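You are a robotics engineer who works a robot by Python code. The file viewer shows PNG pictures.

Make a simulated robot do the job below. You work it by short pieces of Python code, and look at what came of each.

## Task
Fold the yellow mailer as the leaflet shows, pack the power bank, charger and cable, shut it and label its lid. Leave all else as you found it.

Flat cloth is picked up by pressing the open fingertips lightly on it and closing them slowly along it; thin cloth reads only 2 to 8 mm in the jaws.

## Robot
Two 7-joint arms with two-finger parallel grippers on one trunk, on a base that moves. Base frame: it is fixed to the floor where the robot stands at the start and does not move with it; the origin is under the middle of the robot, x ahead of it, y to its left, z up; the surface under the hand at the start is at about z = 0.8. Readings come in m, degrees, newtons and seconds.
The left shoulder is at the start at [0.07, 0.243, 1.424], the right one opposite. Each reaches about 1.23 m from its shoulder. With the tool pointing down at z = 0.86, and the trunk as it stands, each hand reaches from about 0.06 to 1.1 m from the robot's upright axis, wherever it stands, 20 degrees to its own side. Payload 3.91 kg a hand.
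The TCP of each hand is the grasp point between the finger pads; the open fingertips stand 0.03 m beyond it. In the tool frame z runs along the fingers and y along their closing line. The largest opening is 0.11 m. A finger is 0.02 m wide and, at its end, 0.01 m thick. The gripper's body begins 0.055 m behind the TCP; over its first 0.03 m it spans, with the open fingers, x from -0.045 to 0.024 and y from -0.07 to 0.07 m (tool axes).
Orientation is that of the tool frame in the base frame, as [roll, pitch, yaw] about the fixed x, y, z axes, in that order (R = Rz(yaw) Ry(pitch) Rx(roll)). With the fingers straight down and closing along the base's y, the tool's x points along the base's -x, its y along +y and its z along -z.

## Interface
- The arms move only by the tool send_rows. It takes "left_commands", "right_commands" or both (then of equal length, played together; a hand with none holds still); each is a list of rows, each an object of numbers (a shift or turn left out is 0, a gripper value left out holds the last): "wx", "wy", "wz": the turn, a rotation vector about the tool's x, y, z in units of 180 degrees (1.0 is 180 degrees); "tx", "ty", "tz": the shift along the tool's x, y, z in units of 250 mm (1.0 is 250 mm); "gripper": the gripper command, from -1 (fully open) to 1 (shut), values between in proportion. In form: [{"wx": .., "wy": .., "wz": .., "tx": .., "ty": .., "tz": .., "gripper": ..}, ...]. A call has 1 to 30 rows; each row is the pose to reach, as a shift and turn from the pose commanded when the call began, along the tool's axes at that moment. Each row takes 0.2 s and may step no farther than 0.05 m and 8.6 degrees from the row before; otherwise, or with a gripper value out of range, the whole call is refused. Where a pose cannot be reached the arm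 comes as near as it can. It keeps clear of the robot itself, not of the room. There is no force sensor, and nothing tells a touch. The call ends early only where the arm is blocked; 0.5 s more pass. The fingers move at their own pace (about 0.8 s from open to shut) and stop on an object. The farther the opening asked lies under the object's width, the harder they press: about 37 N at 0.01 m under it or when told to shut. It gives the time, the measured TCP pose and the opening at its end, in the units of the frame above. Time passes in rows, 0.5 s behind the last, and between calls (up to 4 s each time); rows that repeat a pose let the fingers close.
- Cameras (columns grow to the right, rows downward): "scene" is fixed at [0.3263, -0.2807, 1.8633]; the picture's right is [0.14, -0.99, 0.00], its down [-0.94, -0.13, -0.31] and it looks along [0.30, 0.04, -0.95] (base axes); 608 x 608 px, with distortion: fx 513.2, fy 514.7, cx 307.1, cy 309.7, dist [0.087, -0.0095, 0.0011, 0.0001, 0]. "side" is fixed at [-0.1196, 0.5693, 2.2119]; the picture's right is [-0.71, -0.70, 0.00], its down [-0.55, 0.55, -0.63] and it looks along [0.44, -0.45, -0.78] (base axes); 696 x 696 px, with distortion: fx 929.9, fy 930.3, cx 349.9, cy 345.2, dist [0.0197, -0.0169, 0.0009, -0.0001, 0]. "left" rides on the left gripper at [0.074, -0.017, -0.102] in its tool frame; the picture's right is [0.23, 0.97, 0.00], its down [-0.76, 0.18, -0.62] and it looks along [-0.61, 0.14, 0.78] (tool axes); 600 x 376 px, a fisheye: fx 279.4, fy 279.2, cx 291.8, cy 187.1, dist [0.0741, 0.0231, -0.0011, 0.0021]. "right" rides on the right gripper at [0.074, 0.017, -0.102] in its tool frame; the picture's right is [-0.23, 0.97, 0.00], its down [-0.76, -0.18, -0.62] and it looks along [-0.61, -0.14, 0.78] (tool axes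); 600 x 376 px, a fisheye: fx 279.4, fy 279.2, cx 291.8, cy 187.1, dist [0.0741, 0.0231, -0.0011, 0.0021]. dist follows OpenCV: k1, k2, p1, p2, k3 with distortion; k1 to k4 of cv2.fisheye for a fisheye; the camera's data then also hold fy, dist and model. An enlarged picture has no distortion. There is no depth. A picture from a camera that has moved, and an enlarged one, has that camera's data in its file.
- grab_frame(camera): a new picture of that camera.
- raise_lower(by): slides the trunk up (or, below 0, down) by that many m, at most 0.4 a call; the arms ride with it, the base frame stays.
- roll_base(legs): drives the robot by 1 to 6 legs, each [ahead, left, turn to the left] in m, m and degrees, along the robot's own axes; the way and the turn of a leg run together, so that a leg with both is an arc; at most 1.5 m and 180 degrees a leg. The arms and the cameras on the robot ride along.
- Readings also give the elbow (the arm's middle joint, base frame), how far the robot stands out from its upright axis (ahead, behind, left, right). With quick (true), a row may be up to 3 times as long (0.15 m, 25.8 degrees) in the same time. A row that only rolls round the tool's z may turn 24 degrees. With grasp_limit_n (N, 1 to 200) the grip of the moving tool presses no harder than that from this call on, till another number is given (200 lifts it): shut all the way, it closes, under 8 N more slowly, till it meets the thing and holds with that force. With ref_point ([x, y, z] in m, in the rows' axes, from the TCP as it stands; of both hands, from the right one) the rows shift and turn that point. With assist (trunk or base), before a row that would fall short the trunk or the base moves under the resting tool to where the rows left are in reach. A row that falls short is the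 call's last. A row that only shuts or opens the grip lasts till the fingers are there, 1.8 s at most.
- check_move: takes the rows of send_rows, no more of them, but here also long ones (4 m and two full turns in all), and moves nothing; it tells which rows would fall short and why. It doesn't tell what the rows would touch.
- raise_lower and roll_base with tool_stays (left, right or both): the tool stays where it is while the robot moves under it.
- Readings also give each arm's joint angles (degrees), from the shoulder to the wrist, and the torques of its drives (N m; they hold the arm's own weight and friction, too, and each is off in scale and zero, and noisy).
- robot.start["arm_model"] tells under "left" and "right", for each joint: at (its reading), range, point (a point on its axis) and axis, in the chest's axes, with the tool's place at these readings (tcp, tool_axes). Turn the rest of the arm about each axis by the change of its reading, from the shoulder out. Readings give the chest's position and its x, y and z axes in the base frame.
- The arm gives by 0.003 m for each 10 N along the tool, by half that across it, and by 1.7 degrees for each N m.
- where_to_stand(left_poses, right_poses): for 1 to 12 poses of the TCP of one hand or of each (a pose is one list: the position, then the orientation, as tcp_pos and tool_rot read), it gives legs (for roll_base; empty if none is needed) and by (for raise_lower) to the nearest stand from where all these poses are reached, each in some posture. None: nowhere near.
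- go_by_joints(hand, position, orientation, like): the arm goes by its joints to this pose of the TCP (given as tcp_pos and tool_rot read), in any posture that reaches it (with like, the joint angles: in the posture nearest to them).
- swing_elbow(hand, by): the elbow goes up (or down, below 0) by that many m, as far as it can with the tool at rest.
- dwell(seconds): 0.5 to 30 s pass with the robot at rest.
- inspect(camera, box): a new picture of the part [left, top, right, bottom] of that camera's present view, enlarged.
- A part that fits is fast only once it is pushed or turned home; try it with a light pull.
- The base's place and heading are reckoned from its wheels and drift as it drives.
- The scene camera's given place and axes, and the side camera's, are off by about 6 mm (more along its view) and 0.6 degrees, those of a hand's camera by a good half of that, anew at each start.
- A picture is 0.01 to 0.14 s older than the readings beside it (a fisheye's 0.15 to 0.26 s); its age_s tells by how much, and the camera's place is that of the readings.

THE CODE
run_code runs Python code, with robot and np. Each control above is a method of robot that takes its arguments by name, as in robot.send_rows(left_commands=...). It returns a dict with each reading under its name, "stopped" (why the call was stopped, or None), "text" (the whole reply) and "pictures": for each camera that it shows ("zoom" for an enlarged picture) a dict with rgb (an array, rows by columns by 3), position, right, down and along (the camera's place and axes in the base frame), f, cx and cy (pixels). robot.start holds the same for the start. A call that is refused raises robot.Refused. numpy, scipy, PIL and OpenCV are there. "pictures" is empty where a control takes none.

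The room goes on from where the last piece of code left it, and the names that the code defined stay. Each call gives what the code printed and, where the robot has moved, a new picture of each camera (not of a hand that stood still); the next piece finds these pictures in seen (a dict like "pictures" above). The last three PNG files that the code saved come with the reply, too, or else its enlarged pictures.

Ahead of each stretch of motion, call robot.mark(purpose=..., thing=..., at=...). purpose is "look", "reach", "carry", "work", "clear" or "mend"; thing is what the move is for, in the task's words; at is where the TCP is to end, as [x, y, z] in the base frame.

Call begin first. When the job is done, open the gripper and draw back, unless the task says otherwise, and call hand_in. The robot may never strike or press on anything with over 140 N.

Request:
begin()

```text
The code runs in /workdir/runs/start0.
clock: 0.0
left_tcp_pos: [0.7943, 0.073, 0.9482]
left_tool_rot: [179.9, -0.2, 180.0]
left_gripper_width: 0.1098
left_joint angles: [27.0, 0.2, -18.1, 90.4, 9.3, -115.5, 20.2]
left_joint torques: [37.45, -9.27, 4.66, 21.14, -0.43, -0.3, -0.13]
left_elbow: [0.352, 0.2344, 0.9574]
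right_tcp_pos: [0.6291, -0.5431, 1.0086]
right_tool_rot: [179.9, -0.1, -180.0]
right_gripper_width: 0.1103
right_joint angles: [18.8, 70.1, -30.0, 109.7, -111.4, 87.1, -151.5]
right_joint torques: [14.79, 25.94, 6.6, 8.46, 0.1, 0.8, 0.09]
right_elbow: [0.1662, -0.7429, 1.2421]
trunk travel left (down, up): [-0.869, 0.071]
robot x, y, heading: [0.0013, -0.0025, -0.1]
stands out: [0.857, 0.27, 0.309, 0.844]
chest position: [0.0103, -0.0057, 1.424]
chest axes: [[1.0, 0.0, -0.0077], [0.0, 1.0, 0.0043], [0.0077, -0.0043, 1.0]]
at 0 s; pictures: scene, right, left, side
```

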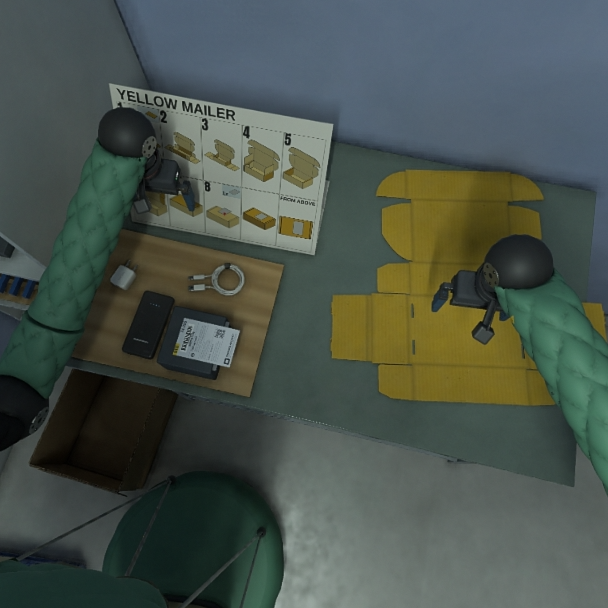

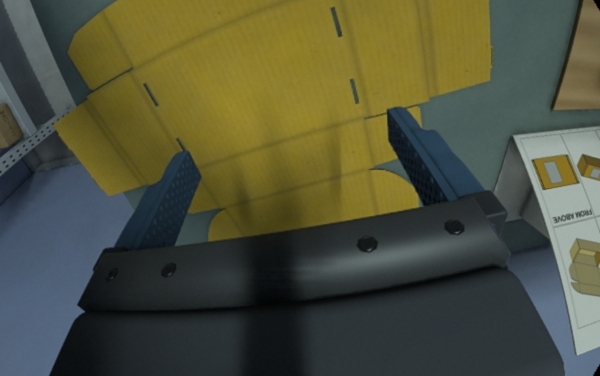

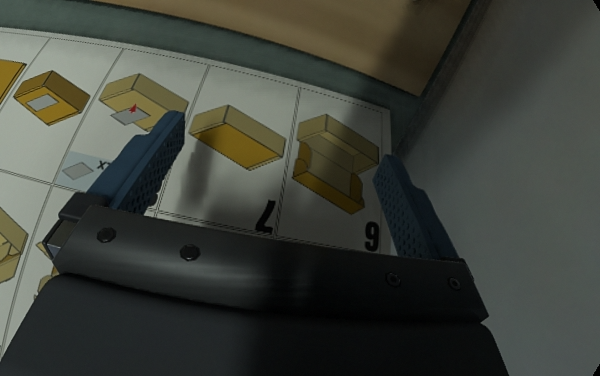

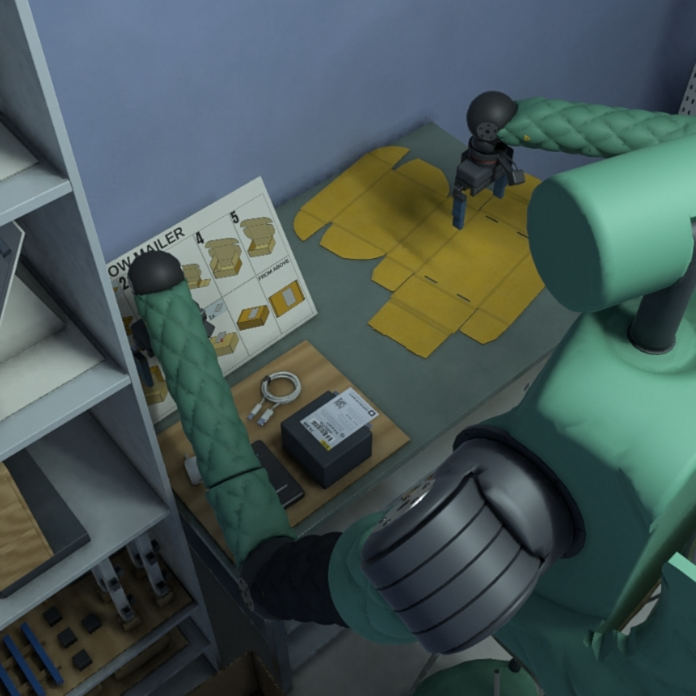

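```python
from PIL import Image
import json
print(robot.start.keys())
print(json.dumps(robot.start["arm_model"], default=str)[:4000])
for k,v in robot.start['pictures'].items():
    print(k, {a:(b if a!='rgb' else b.shape) for a,b in v.items()})
r=robot.inspect(camera="scene", box=[100,70,340,270])
print(r['text'])
Image.fromarray(r['pictures']['zoom']['rgb']).save('a.png')
r=robot.inspect(camera="scene", box=[320,150,608,438])
Image.fromarray(r['pictures']['zoom']['rgb']).save('b.png')
r=robot.inspect(camera="scene", box=[80,230,290,410])
Image.fromarray(r['pictures']['zoom']['rgb']).save('c.png')
```

```text
dict_keys(['stopped', 'text', 'clock', 'left_tcp_pos', 'left_tool_rot', 'left_gripper_width', 'left_joint angles', 'left_joint torques', 'left_elbow', 'right_tcp_pos', 'right_tool_rot', 'right_gripper_width', 'right_joint angles', 'right_joint torques', 'right_elbow', 'trunk travel left (down, up)', 'robot x, y, heading', 'stands out', 'chest position', 'chest axes', 'pictures', 'arm_model'])
{"left": {"at": [27.0, 0.23, -18.11, 90.43, 9.28, -115.5, 20.23], "range": [[-66.0, 170.0], [-23.0, 147.0], [-147.0, 147.0], [2.0, 144.0], [-164.0, 164.0], [-115.0, 115.0], [-172.0, 172.0]], "point": [[0.0591, 0.1619, 0.0005], [0.0591, 0.2486, 0.0001], [0.1338, 0.2486, -0.1438], [0.3396, 0.2372, -0.4636], [0.4912, 0.1878, -0.4253], [0.7766, 0.0829, -0.2743], [0.7774, 0.0825, -0.3293]], "axis": [[0.0, -1.0, 0.0043], [0.8875, 0.0019, 0.4608], [-0.4608, -0.0002, 0.8875], [-0.2741, -0.9511, -0.1426], [-0.8406, 0.309, -0.4448], [-0.3459, -0.9383, 0.0018], [-0.0143, 0.0072, 0.9999]], "slides": [false, false, false, false, false, false, false], "tcp": [0.7793, 0.0815, -0.4643], "tool_axes": [[-0.9999, -0.0001, -0.0143], [0.0, 1.0, -0.0072], [0.0143, -0.0072, -0.9999]]}, "right": {"at":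 [18.8, 70.05, -29.99, 109.66, -111.45, 87.08, -151.5], "range": [[-66.0, 170.0], [-23.0, 147.0], [-147.0, 147.0], [2.0, 144.0], [-164.0, 164.0], [-115.0, 115.0], [-172.0, 172.0]], "point": [[0.0591, -0.1498, 0.0018], [0.0591, -0.2364, 0.0022], [0.0773, -0.3892, -0.0494], [0.156, -0.7392, -0.1757], [0.3123, -0.6939, -0.1956], [0.6104, -0.532, -0.2101], [0.6111, -0.5325, -0.2651]], "axis": [[0.0, -1.0, 0.0043], [-0.9441, -0.0014, -0.3296], [0.1124, -0.9414, -0.3181], [0.2036, -0.2915, 0.9346], [0.8781, 0.4767, -0.0425], [-0.4775, 0.8785, -0.0131], [0.0137, -0.0075, -0.9999]], "slides": [false, false, false, false, false, false, false], "tcp": [0.613, -0.5335, -0.4], "tool_axes": [[-0.9999, -0.0007, -0.0137], [-0.0006, 1.0, -0.0075], [0.0137, -0.0075, -0.9999]]}}
scene {'position': array([ 0.3263, -0.2807,  1.8633]), 'right': array([ 0.1355, -0.9908,  0.    ]), 'down': array([-0.9428, -0.129 , -0.3074]), 'along': array([ 0.3046,  0.0417, -0.9516]), 'f': 513.2, 'cx': 307.1, 'cy': 309.7, 'fy': 514.7, 'dist': array([ 0.087 , -0.0095,  0.0011,  0.0001,  0.    ]), 'model': 'radial', 'age_s': 0.042, 'rgb': (608, 608, 3)}
right {'position': array([ 0.5538, -0.5247,  1.1108]), 'right': array([2.270e-01, 9.739e-01, 4.000e-04]), 'down': array([ 0.7628, -0.178 ,  0.6216]), 'along': array([ 0.6056, -0.1407, -0.7833]), 'f': 279.4, 'cx': 291.8, 'cy': 187.1, 'fy': 279.2, 'dist': array([ 0.0741,  0.0231, -0.0011,  0.0021]), 'model': 'fisheye', 'age_s': 0.227, 'rgb': (376, 600, 3)}
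left {'position': array([0.7198, 0.0568, 1.0483]), 'right': array([-0.2264,  0.974 ,  0.0015]), 'down': array([0.7623, 0.1762, 0.6228]), 'along': array([ 0.6064,  0.1422, -0.7824]), 'f': 279.4, 'cx': 291.8, 'cy': 187.1, 'fy': 279.2, 'dist': array([ 0.0741,  0.0231, -0.0011,  0.0021]), 'model': 'fisheye', 'age_s': 0.212, 'rgb': (376, 600, 3)}
side {'position': array([-0.1196,  0.5693,  2.2119]), 'right': array([-0.7101, -0.7041,  0.    ]), 'down': array([-0.548 ,  0.5526, -0.628 ]), 'along': array([ 0.4422, -0.4459, -0.7782]), 'f': 929.9, 'cx': 349.9, 'cy': 345.2, 'fy': 930.3, 'dist': array([ 0.0197, -0.0169,  0.0009, -0.0001,  0.    ]), 'model': 'radial', 'age_s': 0.025, 'rgb': (696, 696, 3)}
2.56 times; it has an f, cx and cy of its own
at 0 s; pictures: a.png, b.png, c.png
```

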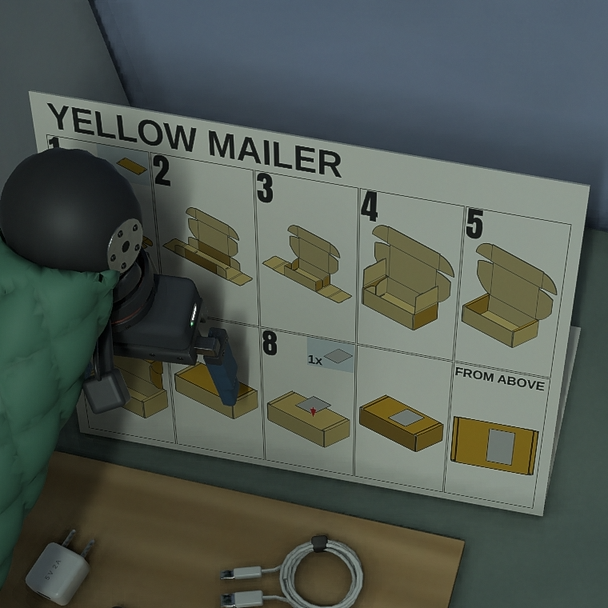

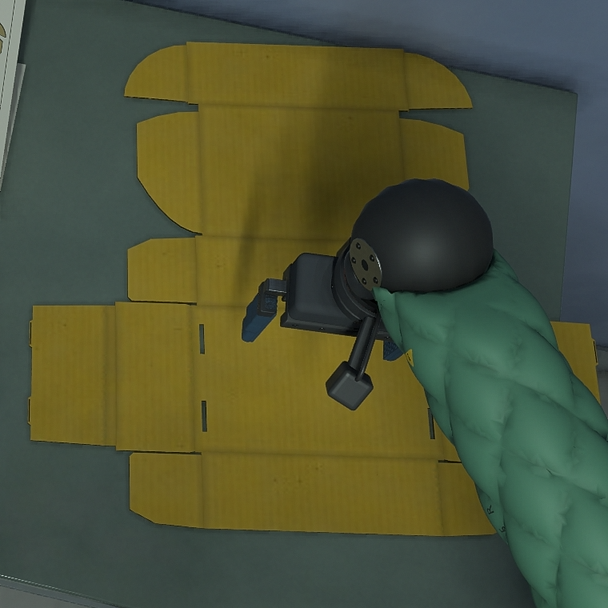

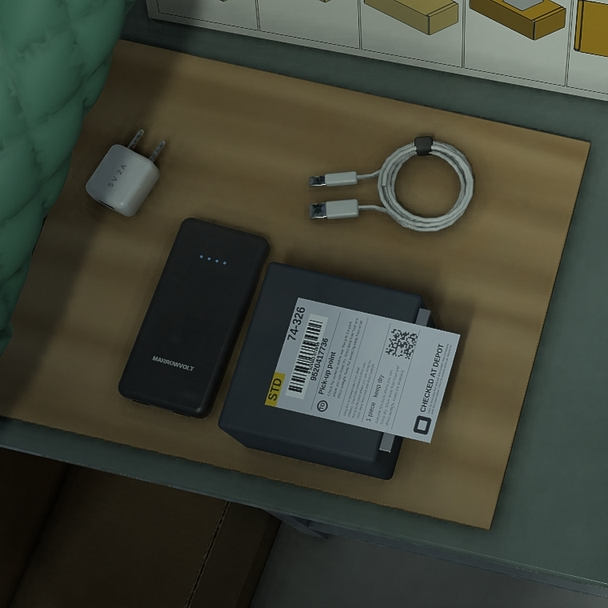

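```python
def zoom(cam, box, name=None, up=None):
    r=robot.inspect(camera=cam, box=box)
    p=r['pictures']['zoom']
    if name:
        im=Image.fromarray(p['rgb'])
        if up: im=im.resize((int(im.width*up),int(im.height*up)),Image.LANCZOS)
        im.save(name)
    return p
zoom("scene",[150,120,250,200],'a.png',1.7)
zoom("scene",[235,125,335,205],'b.png',1.7)
zoom("scene",[200,175,325,260],'c.png',1.7)
```

```text
at 0 s; pictures: a.png, b.png, c.png
```

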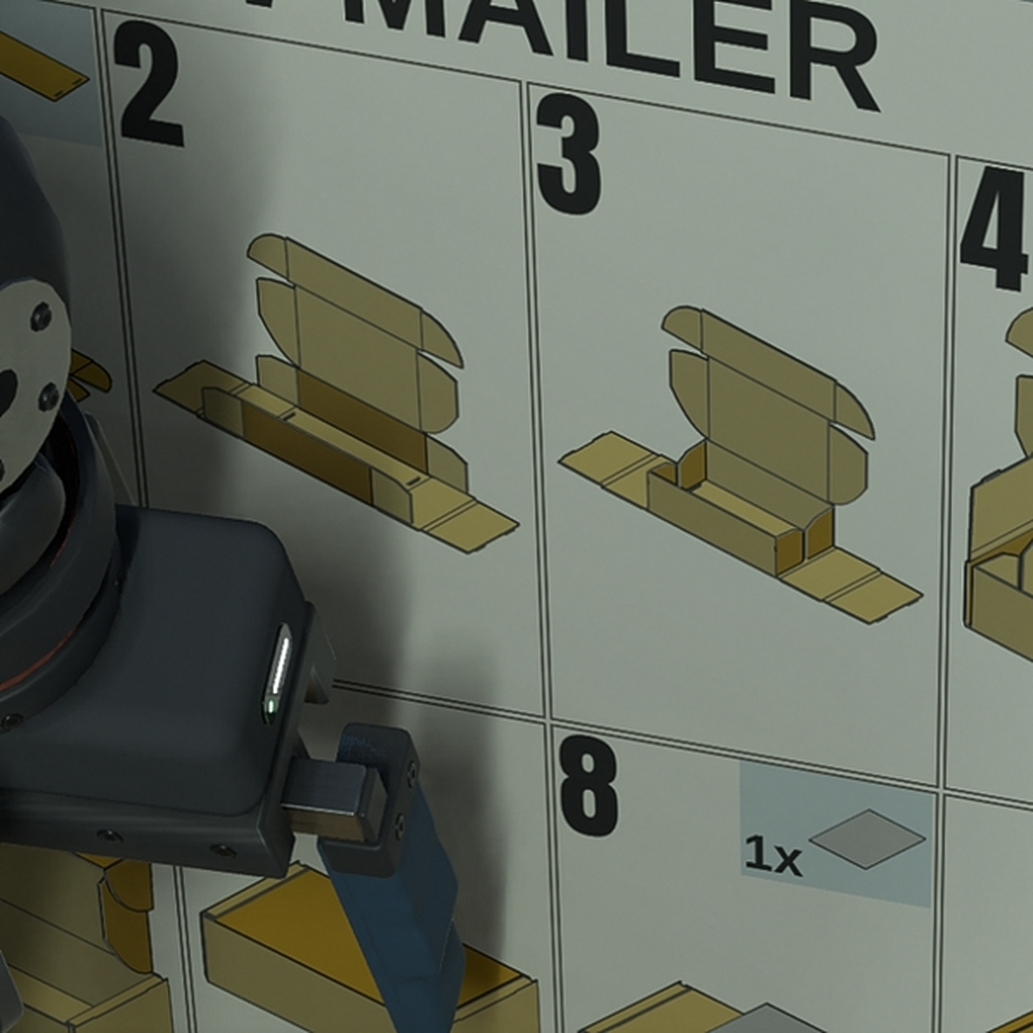

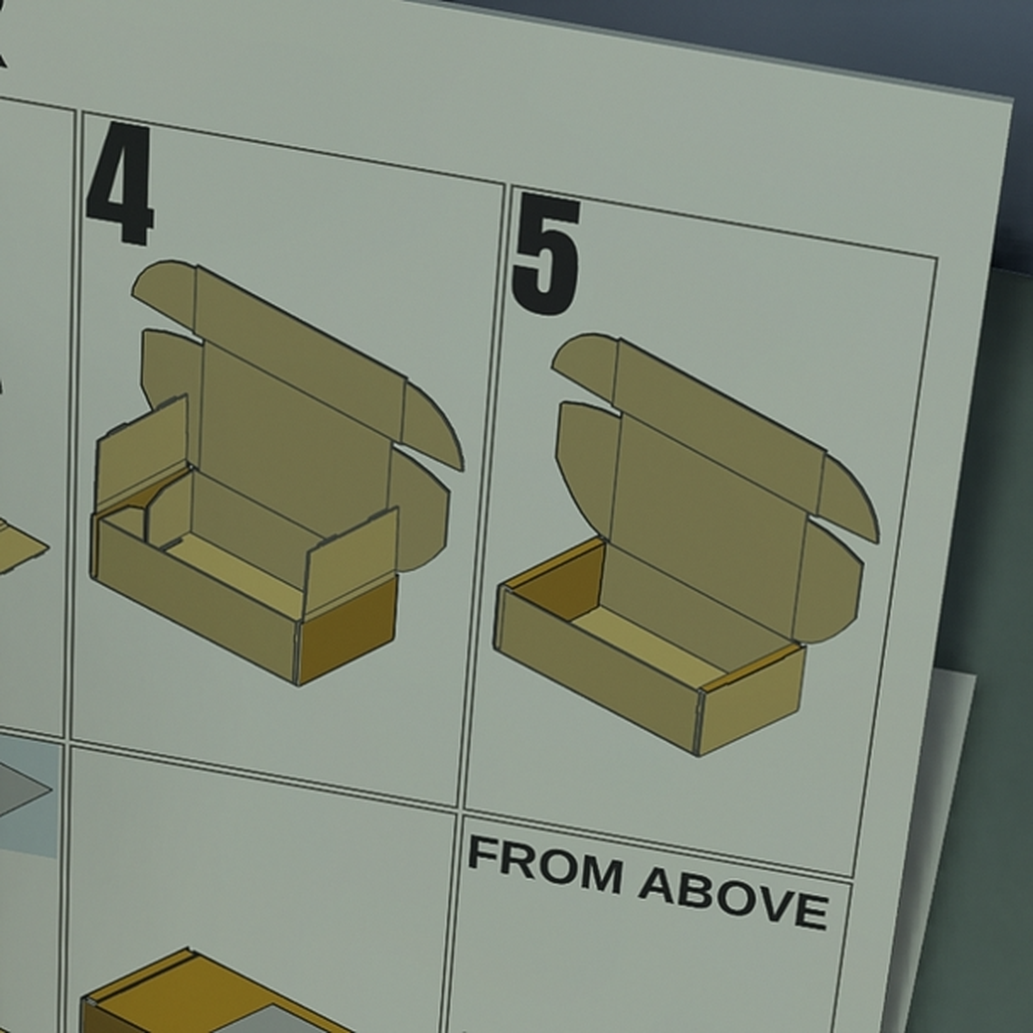

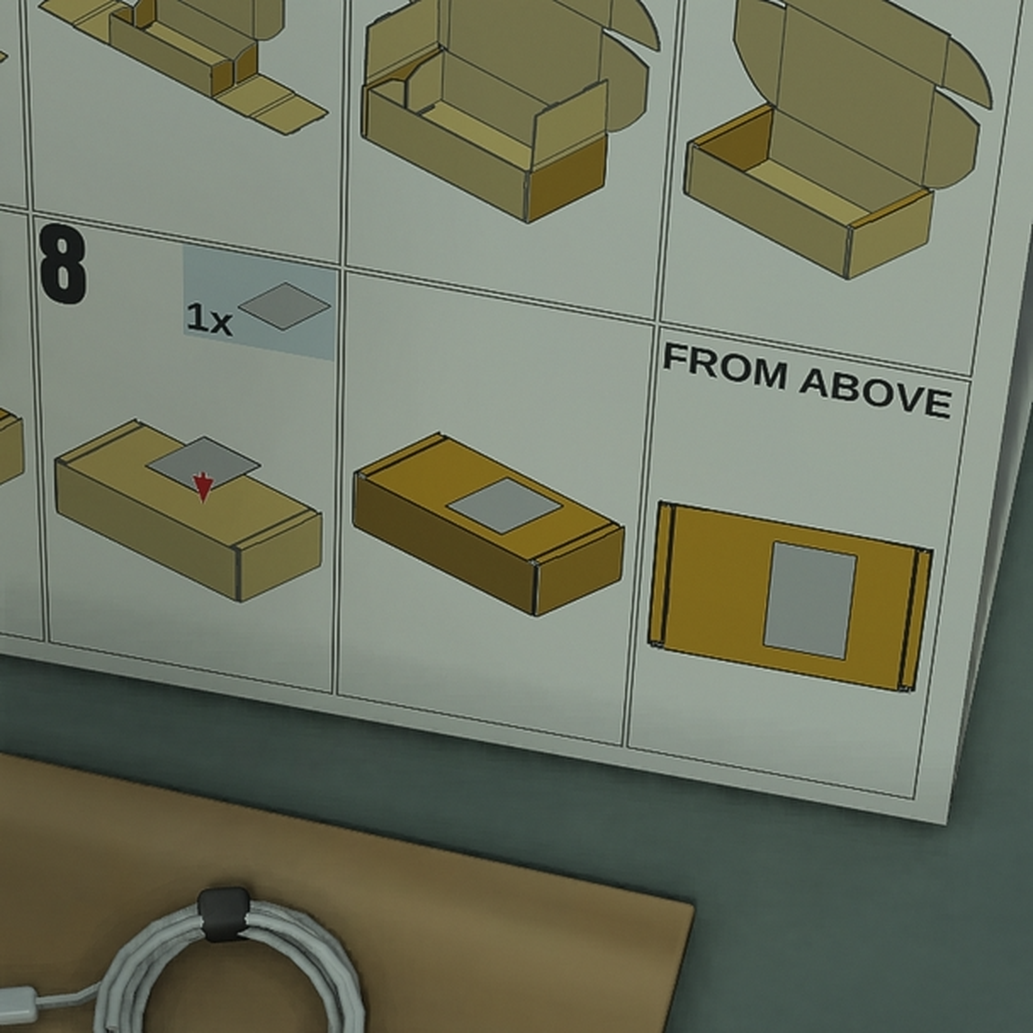

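```python
p=zoom("left",[170,70,400,260],None)
Image.fromarray(p['rgb']).rotate(180).resize((1100,int(1100*p['rgb'].shape[0]/p['rgb'].shape[1])),Image.LANCZOS).save('a.png')
zoom("side",[280,120,560,400],'b.png',1.5)
zoom("side",[230,330,430,530],'c.png',1.5)
```

```text
at 0 s; pictures: a.png, b.png, c.png
```

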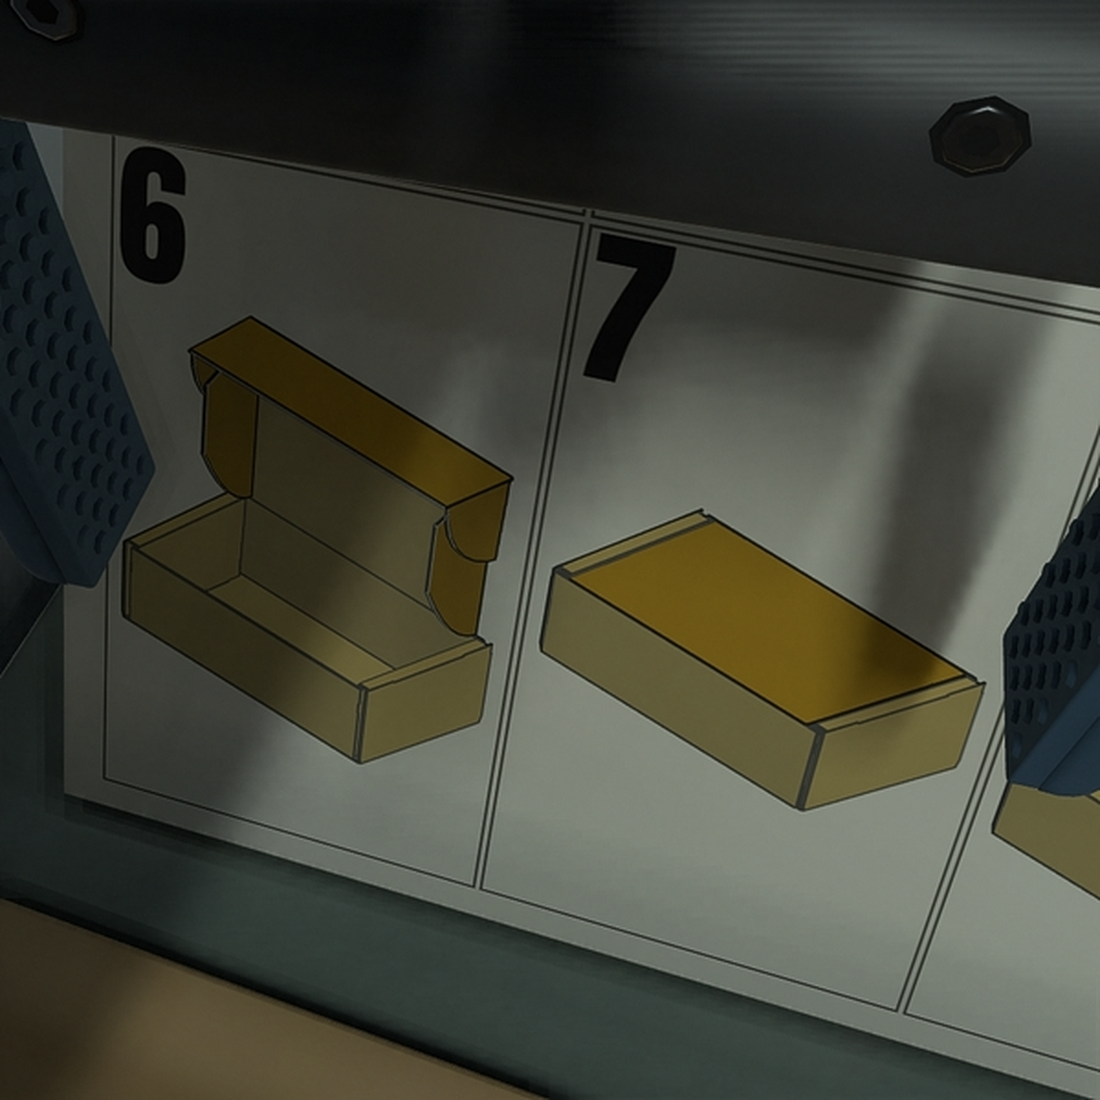

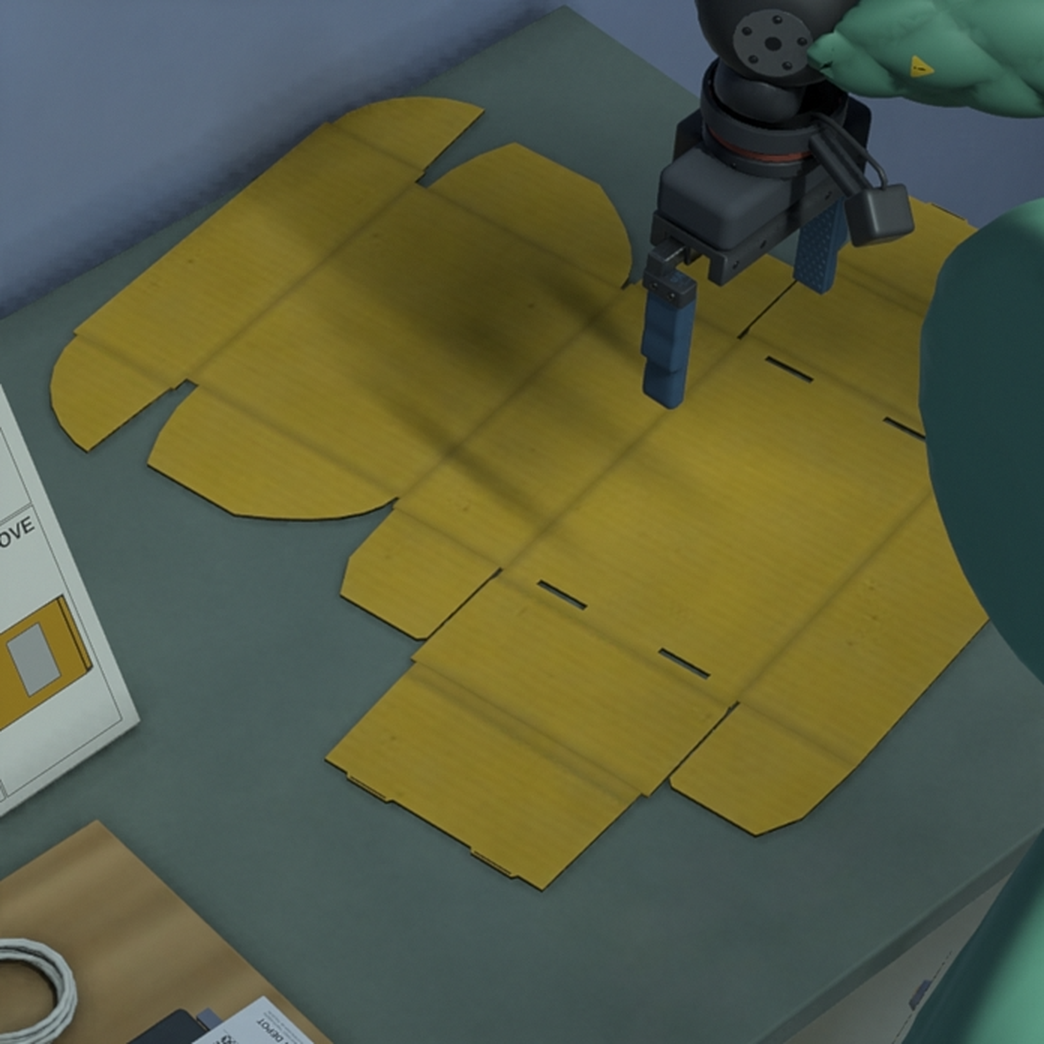

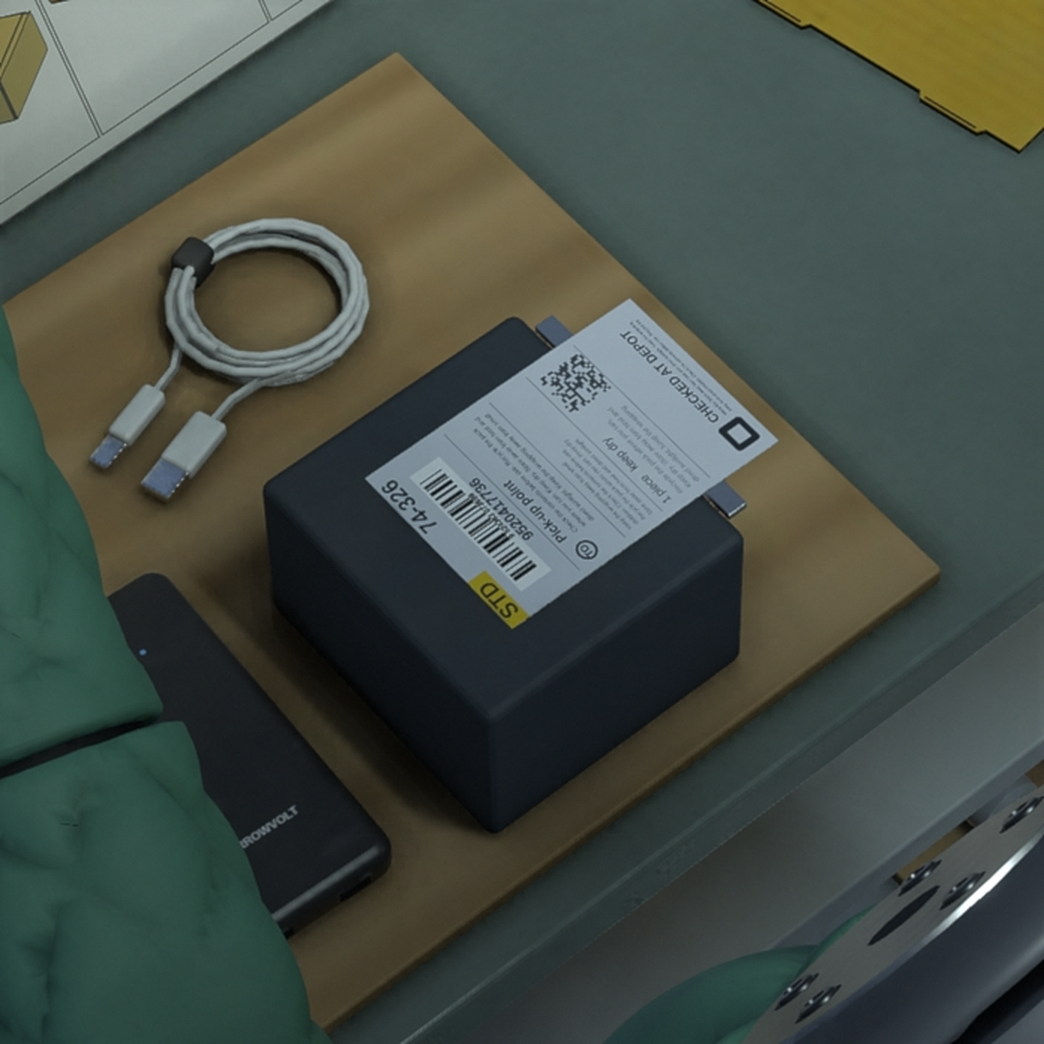

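```python
import cv2
from scipy.spatial.transform import Rotation as Rot
np.set_printoptions(precision=4, suppress=True, linewidth=160)
def camR(p): return np.stack([p['right'],p['down'],p['along']],1)
def ray(p,u,v):
    K=np.array([[p['f'],0,p['cx']],[0,p.get('fy',p['f']),p['cy']],[0,0,1.]])
    pt=np.array([[[u,v]]],float)
    m=p.get('model')
    if m=='fisheye': x=cv2.fisheye.undistortPoints(pt,K,np.array(p['dist'],float))[0,0]
    elif m=='radial': x=cv2.undistortPoints(pt,K,np.array(p['dist'],float))[0,0]
    else: x=np.array([(u-p['cx'])/p['f'],(v-p['cy'])/p.get('fy',p['f'])])
    d=camR(p)@np.array([x[0],x[1],1.]); return d/np.linalg.norm(d)
def onz(p,u,v,z):
    d=ray(p,u,v); o=np.array(p['position']); return o+d*(z-o[2])/d[2]
def proj(p,P):
    P=np.atleast_2d(np.array(P,float)); c=(P-np.array(p['position']))@camR(p)
    m=p.get('model'); fy=p.get('fy',p['f'])
    if m=='fisheye':
        r=np.hypot(c[:,0],c[:,1]); th=np.arctan2(r,c[:,2]); k=p['dist']
        td=th*(1+k[0]*th**2+k[1]*th**4+k[2]*th**6+k[3]*th**8); s=td/np.maximum(r,1e-9)
        x=c[:,0]*s;y=c[:,1]*s
    else:
        x=c[:,0]/c[:,2];y=c[:,1]/c[:,2]
        if m=='radial':
            k1,k2,p1,p2,k3=p['dist'];r2=x*x+y*y;f=1+k1*r2+k2*r2**2+k3*r2**3
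            x,y=x*f+2*p1*x*y+p2*(r2+2*x*x), y*f+p1*(r2+2*y*y)+2*p2*x*y
    return np.stack([p['f']*x+p['cx'],fy*y+p['cy']],1)
def tri(*obs):
    A=np.zeros((3,3));b=np.zeros(3);L=[]
    for p,u,v in obs:
        d=ray(p,u,v);o=np.array(p['position']);M=np.eye(3)-np.outer(d,d);A+=M;b+=M@o;L.append((M,o))
    X=np.linalg.solve(A,b); return X,[round(float(np.linalg.norm(M@(X-o))),4) for M,o in L]
def ortho(p,x0,x1,y0,y1,z,res=0.0007,grid=0.05):
    xs=np.arange(x1,x0,-res);ys=np.arange(y1,y0,-res)
    X,Y=np.meshgrid(xs,ys,indexing='ij')
    uv=proj(p,np.stack([X.ravel(),Y.ravel(),np.full(X.size,z)],1)).astype(np.float32)
    im=cv2.remap(p['rgb'],uv[:,0].reshape(X.shape),uv[:,1].reshape(X.shape),cv2.INTER_CUBIC)
    im=np.ascontiguousarray(im)
    if grid:
        for x in np.arange(np.ceil(x0/grid)*grid,x1,grid):
            r=int(round((x1-x)/res)); cv2.line(im,(0,r),(12,r),(255,255,255),1); cv2.putText(im,'%.2f'%x,(14,r+4),0,0.4,(255,255,255),1)
        for y in np.arange(np.ceil(y0/grid)*grid,y1,grid):
            c=int(round((y1-y)/res)); cv2.line(im,(c,0),(c,12),(255,255,255),1); cv2.putText(im,'%.2f'%y,(c-18,24),0,0.4,(255,255,255),1)
    return im
S0=robot.start['pictures']
zs=zoom("scene",[320,150,608,438]); zd=zoom("side",[280,120,560,400])
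print({a:b for a,b in zs.items() if a!='rgb'}, zs['rgb'].shape, zd['rgb'].shape)
k=1/1.5
for a,b in [((125,96),(88,450)),((34,305),(326,760)),((31,440),(543,889)),((472,107),(484,110)),((153,523),(757,834)),((202,338),(562,594)),((204,416),(684,663)),((577,93),(565,6))]:
    print(tri((zs,*a),(zd,b[0]*k,b[1]*k)))
Image.fromarray(ortho(zs,0.40,1.05,-1.0,-0.25,0.802)).save('a.png')
Image.fromarray(ortho(zd,0.40,1.05,-1.0,-0.25,0.802)).save('b.png')
Image.fromarray(ortho(S0['right'],0.40,1.05,-1.0,-0.25,0.802)).save('c.png')
```

```text
{'position': array([ 0.3263, -0.2807,  1.8633]), 'right': array([ 0.1355, -0.9908,  0.    ]), 'down': array([-0.9428, -0.129 , -0.3074]), 'along': array([ 0.3046,  0.0417, -0.9516]), 'f': 1093.8, 'cx': -21.8, 'cy': 336.9, 'age_s': 0.042} (608, 608, 3) (696, 696, 3)
(array([ 0.9406, -0.3553,  0.829 ]), [0.0056, 0.0056])
(array([ 0.6929, -0.2889,  0.821 ]), [0.0081, 0.0081])
(array([ 0.5542, -0.3033,  0.8217]), [0.0086, 0.0086])
(array([ 0.9674, -0.7149,  0.8466]), [0.0047, 0.0047])
(array([ 0.5025, -0.428 ,  0.7961]), [0.0001, 0.0001])
(array([ 0.6783, -0.458 ,  0.83  ]), [0.0078, 0.0078])
(array([ 0.5993, -0.4665,  0.8287]), [0.0082, 0.0082])
(array([ 0.9975, -0.823 ,  0.849 ]), [0.0046, 0.0046])
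at 0 s; pictures: a.png, b.png, c.png
```

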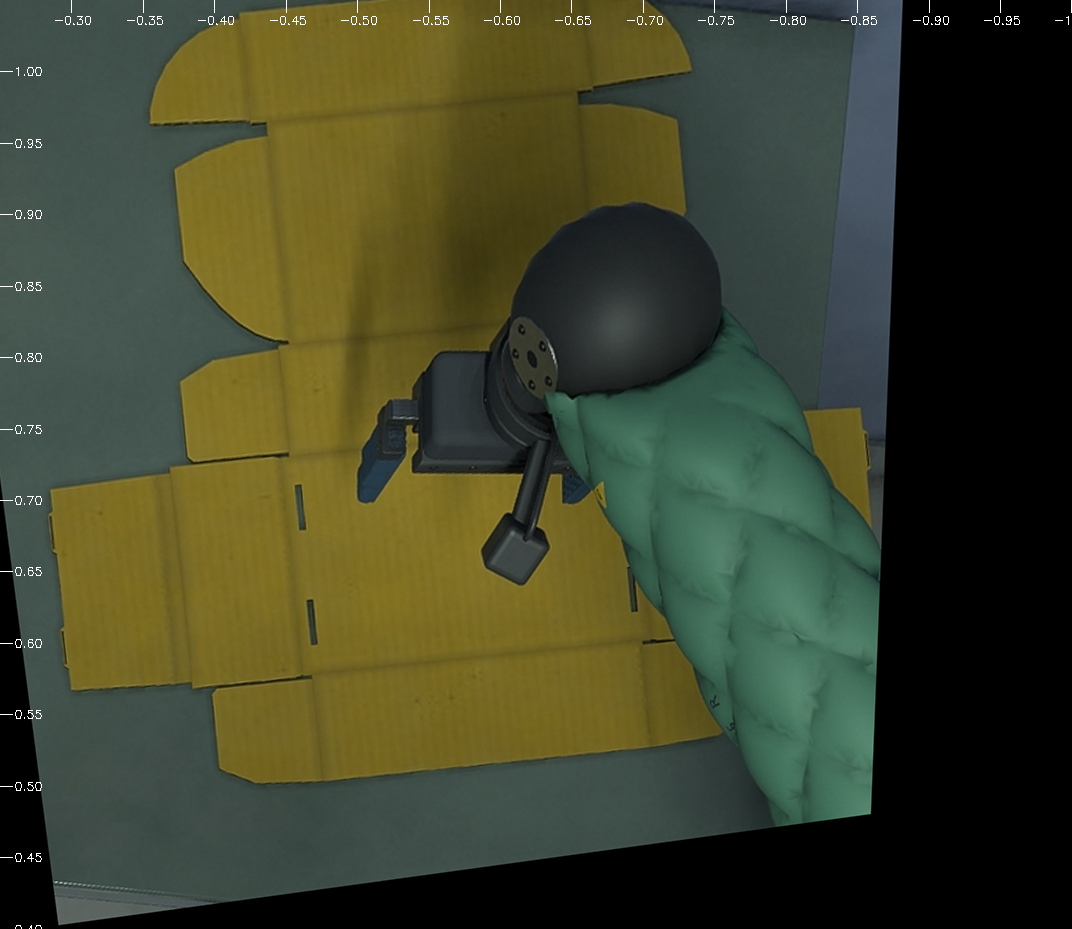

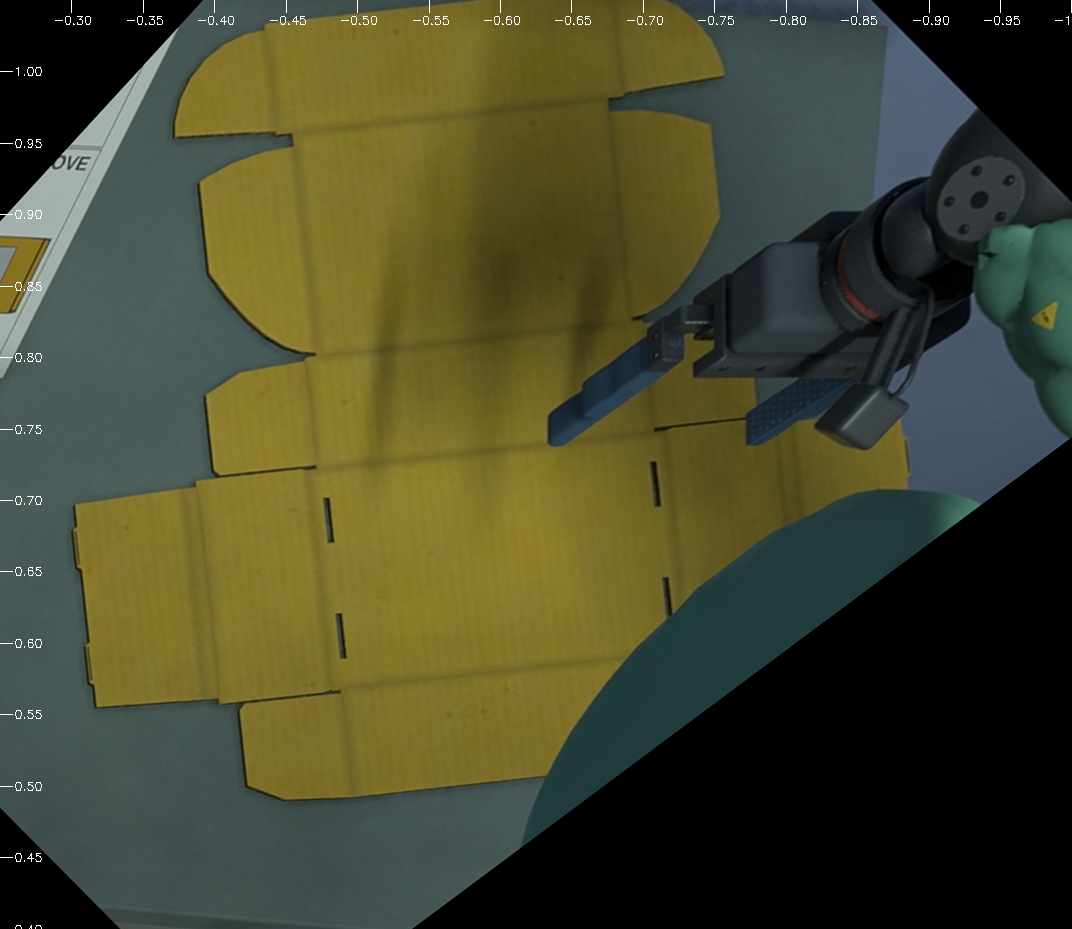

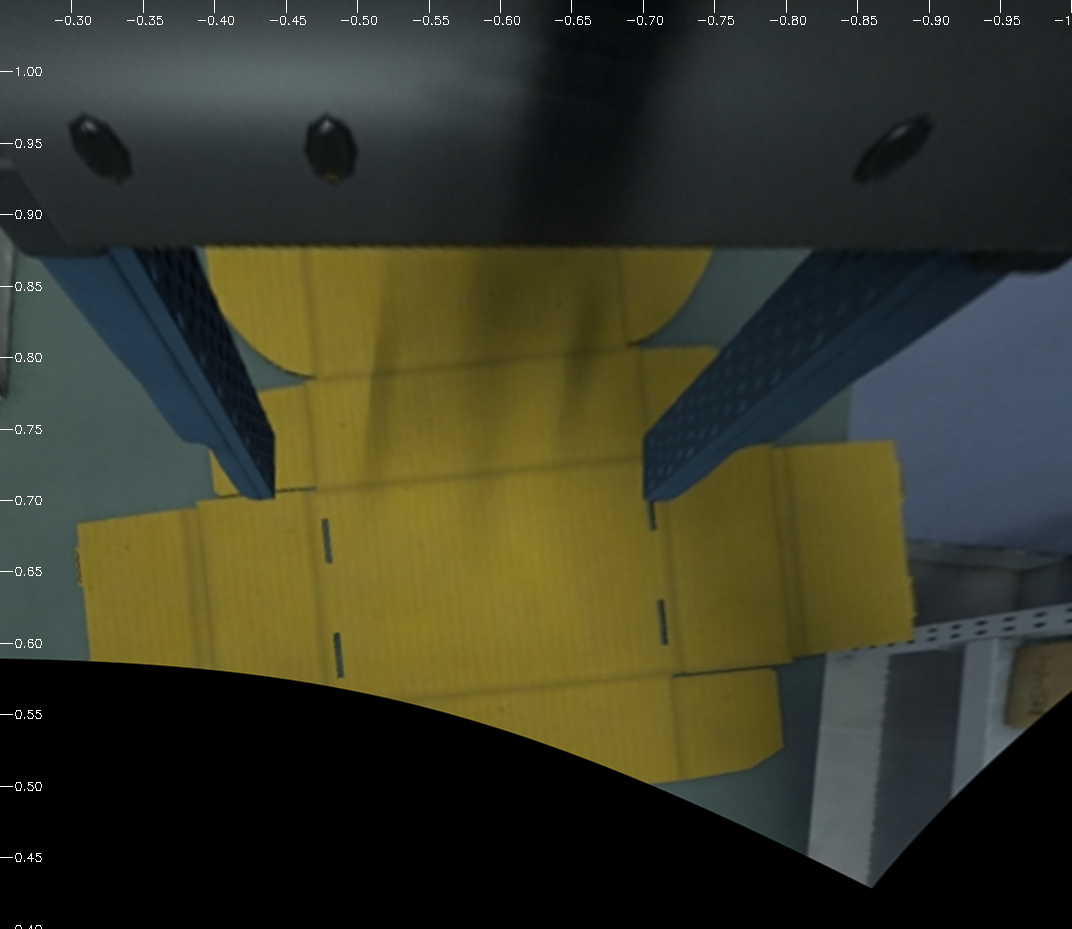

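```python
Image.fromarray(S0['right']['rgb']).resize((1500,940),Image.LANCZOS).save('a.png')
zoom("side",[496,0,696,200],'b.png',1.3)
zoom("scene",[408,308,608,608],'c.png',1.3)
```

```text
at 0 s; pictures: a.png, b.png, c.png
```

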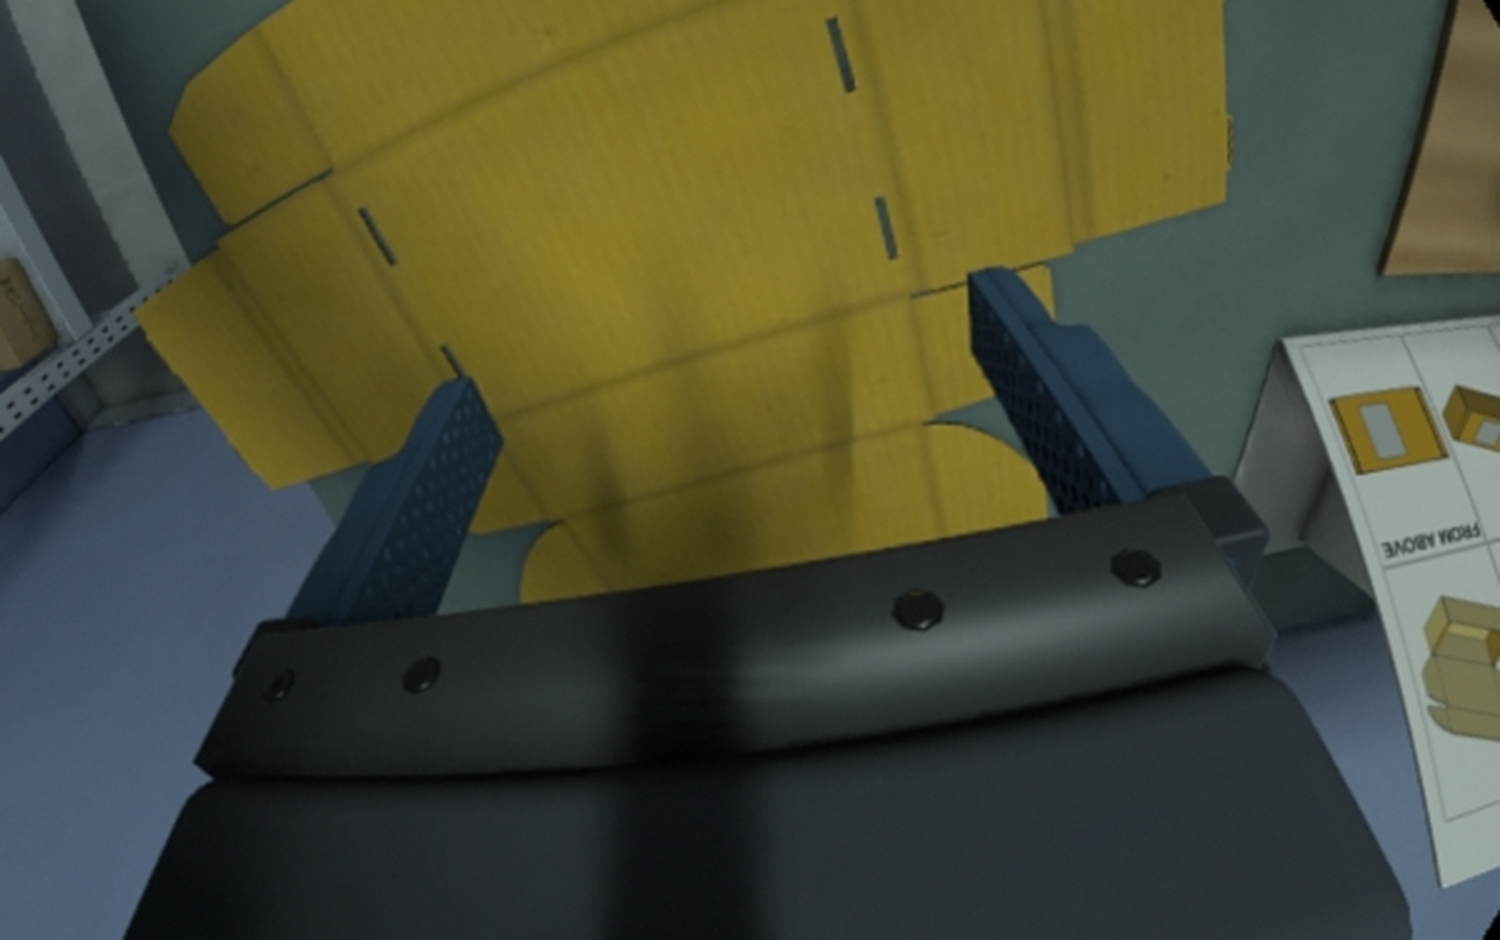

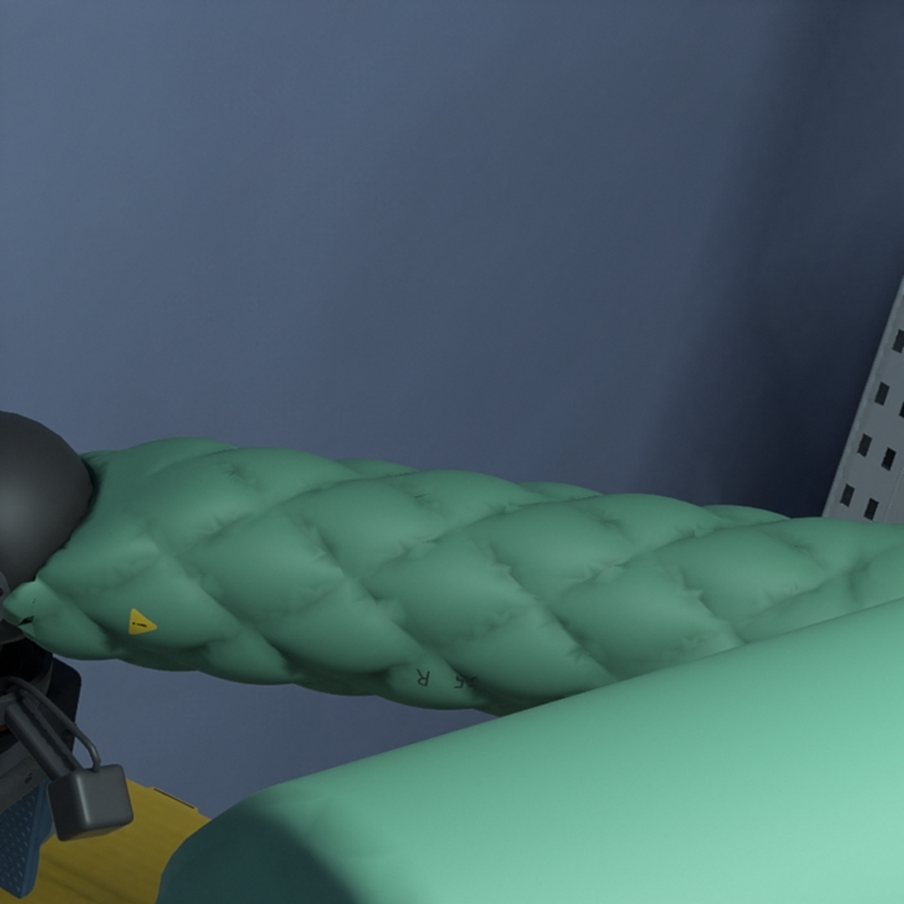

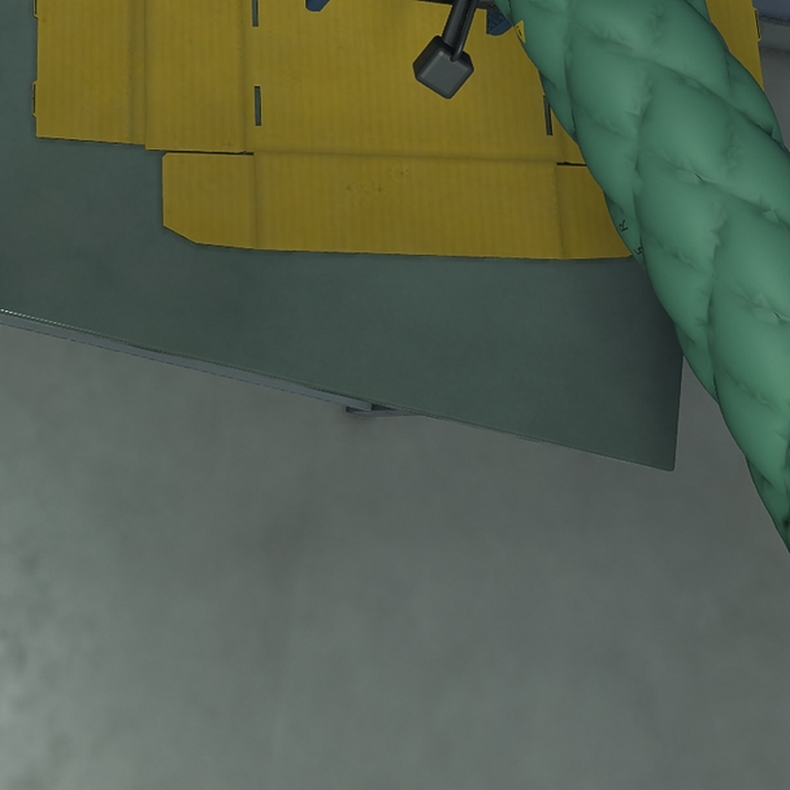

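```python
def Rm(rpy): return Rot.from_euler('xyz',rpy,degrees=True).as_matrix()
def pose(r,h): return np.array(r[h+'_tcp_pos'],float), Rm(r[h+'_tool_rot']), r[h+'_gripper_width']
def finger_pts(r,h):
    t,R,w=pose(r,h); out=[]
    for s in (1,-1):
        for x,y in [(-.01,0),(.01,0),(.01,.01),(-.01,.01)]:
            out.append(t+R@np.array([x,s*(w/2+y),.03]))
    return np.array(out)
def overlay(p,polys,up=1.0,name=None,col=(255,0,0),gain=1.0,closed=True):
    im=cv2.resize(p['rgb'],None,fx=up,fy=up,interpolation=cv2.INTER_CUBIC)
    if gain!=1: im=np.clip(255*(im/255.)**(1/gain),0,255).astype(np.uint8)
    for P in polys:
        uv=(proj(p,P)+0.5)*up-0.5
        if len(uv)==1: cv2.circle(im,tuple(np.round(uv[0]).astype(int)),3,col,1)
        else: cv2.polylines(im,[np.round(uv*16).astype(np.int32)],closed,col,1,cv2.LINE_AA,4)
    if name: Image.fromarray(im).save(name)
    return im
r0=robot.start
F=finger_pts(r0,'right')
z1=zoom("scene",[420,260,521,361]); z2=zoom("side",[425,130,541,246])
overlay(z1,[F[:4],F[4:]],1.6,'a.png',gain=1.5); overlay(z2,[F[:4],F[4:]],1.4,'b.png',gain=1.5)
overlay(S0['right'],[F[:4],F[4:]],2.5,'c.png',gain=1.5);
```

```text
at 0 s; pictures: a.png, b.png, c.png
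```

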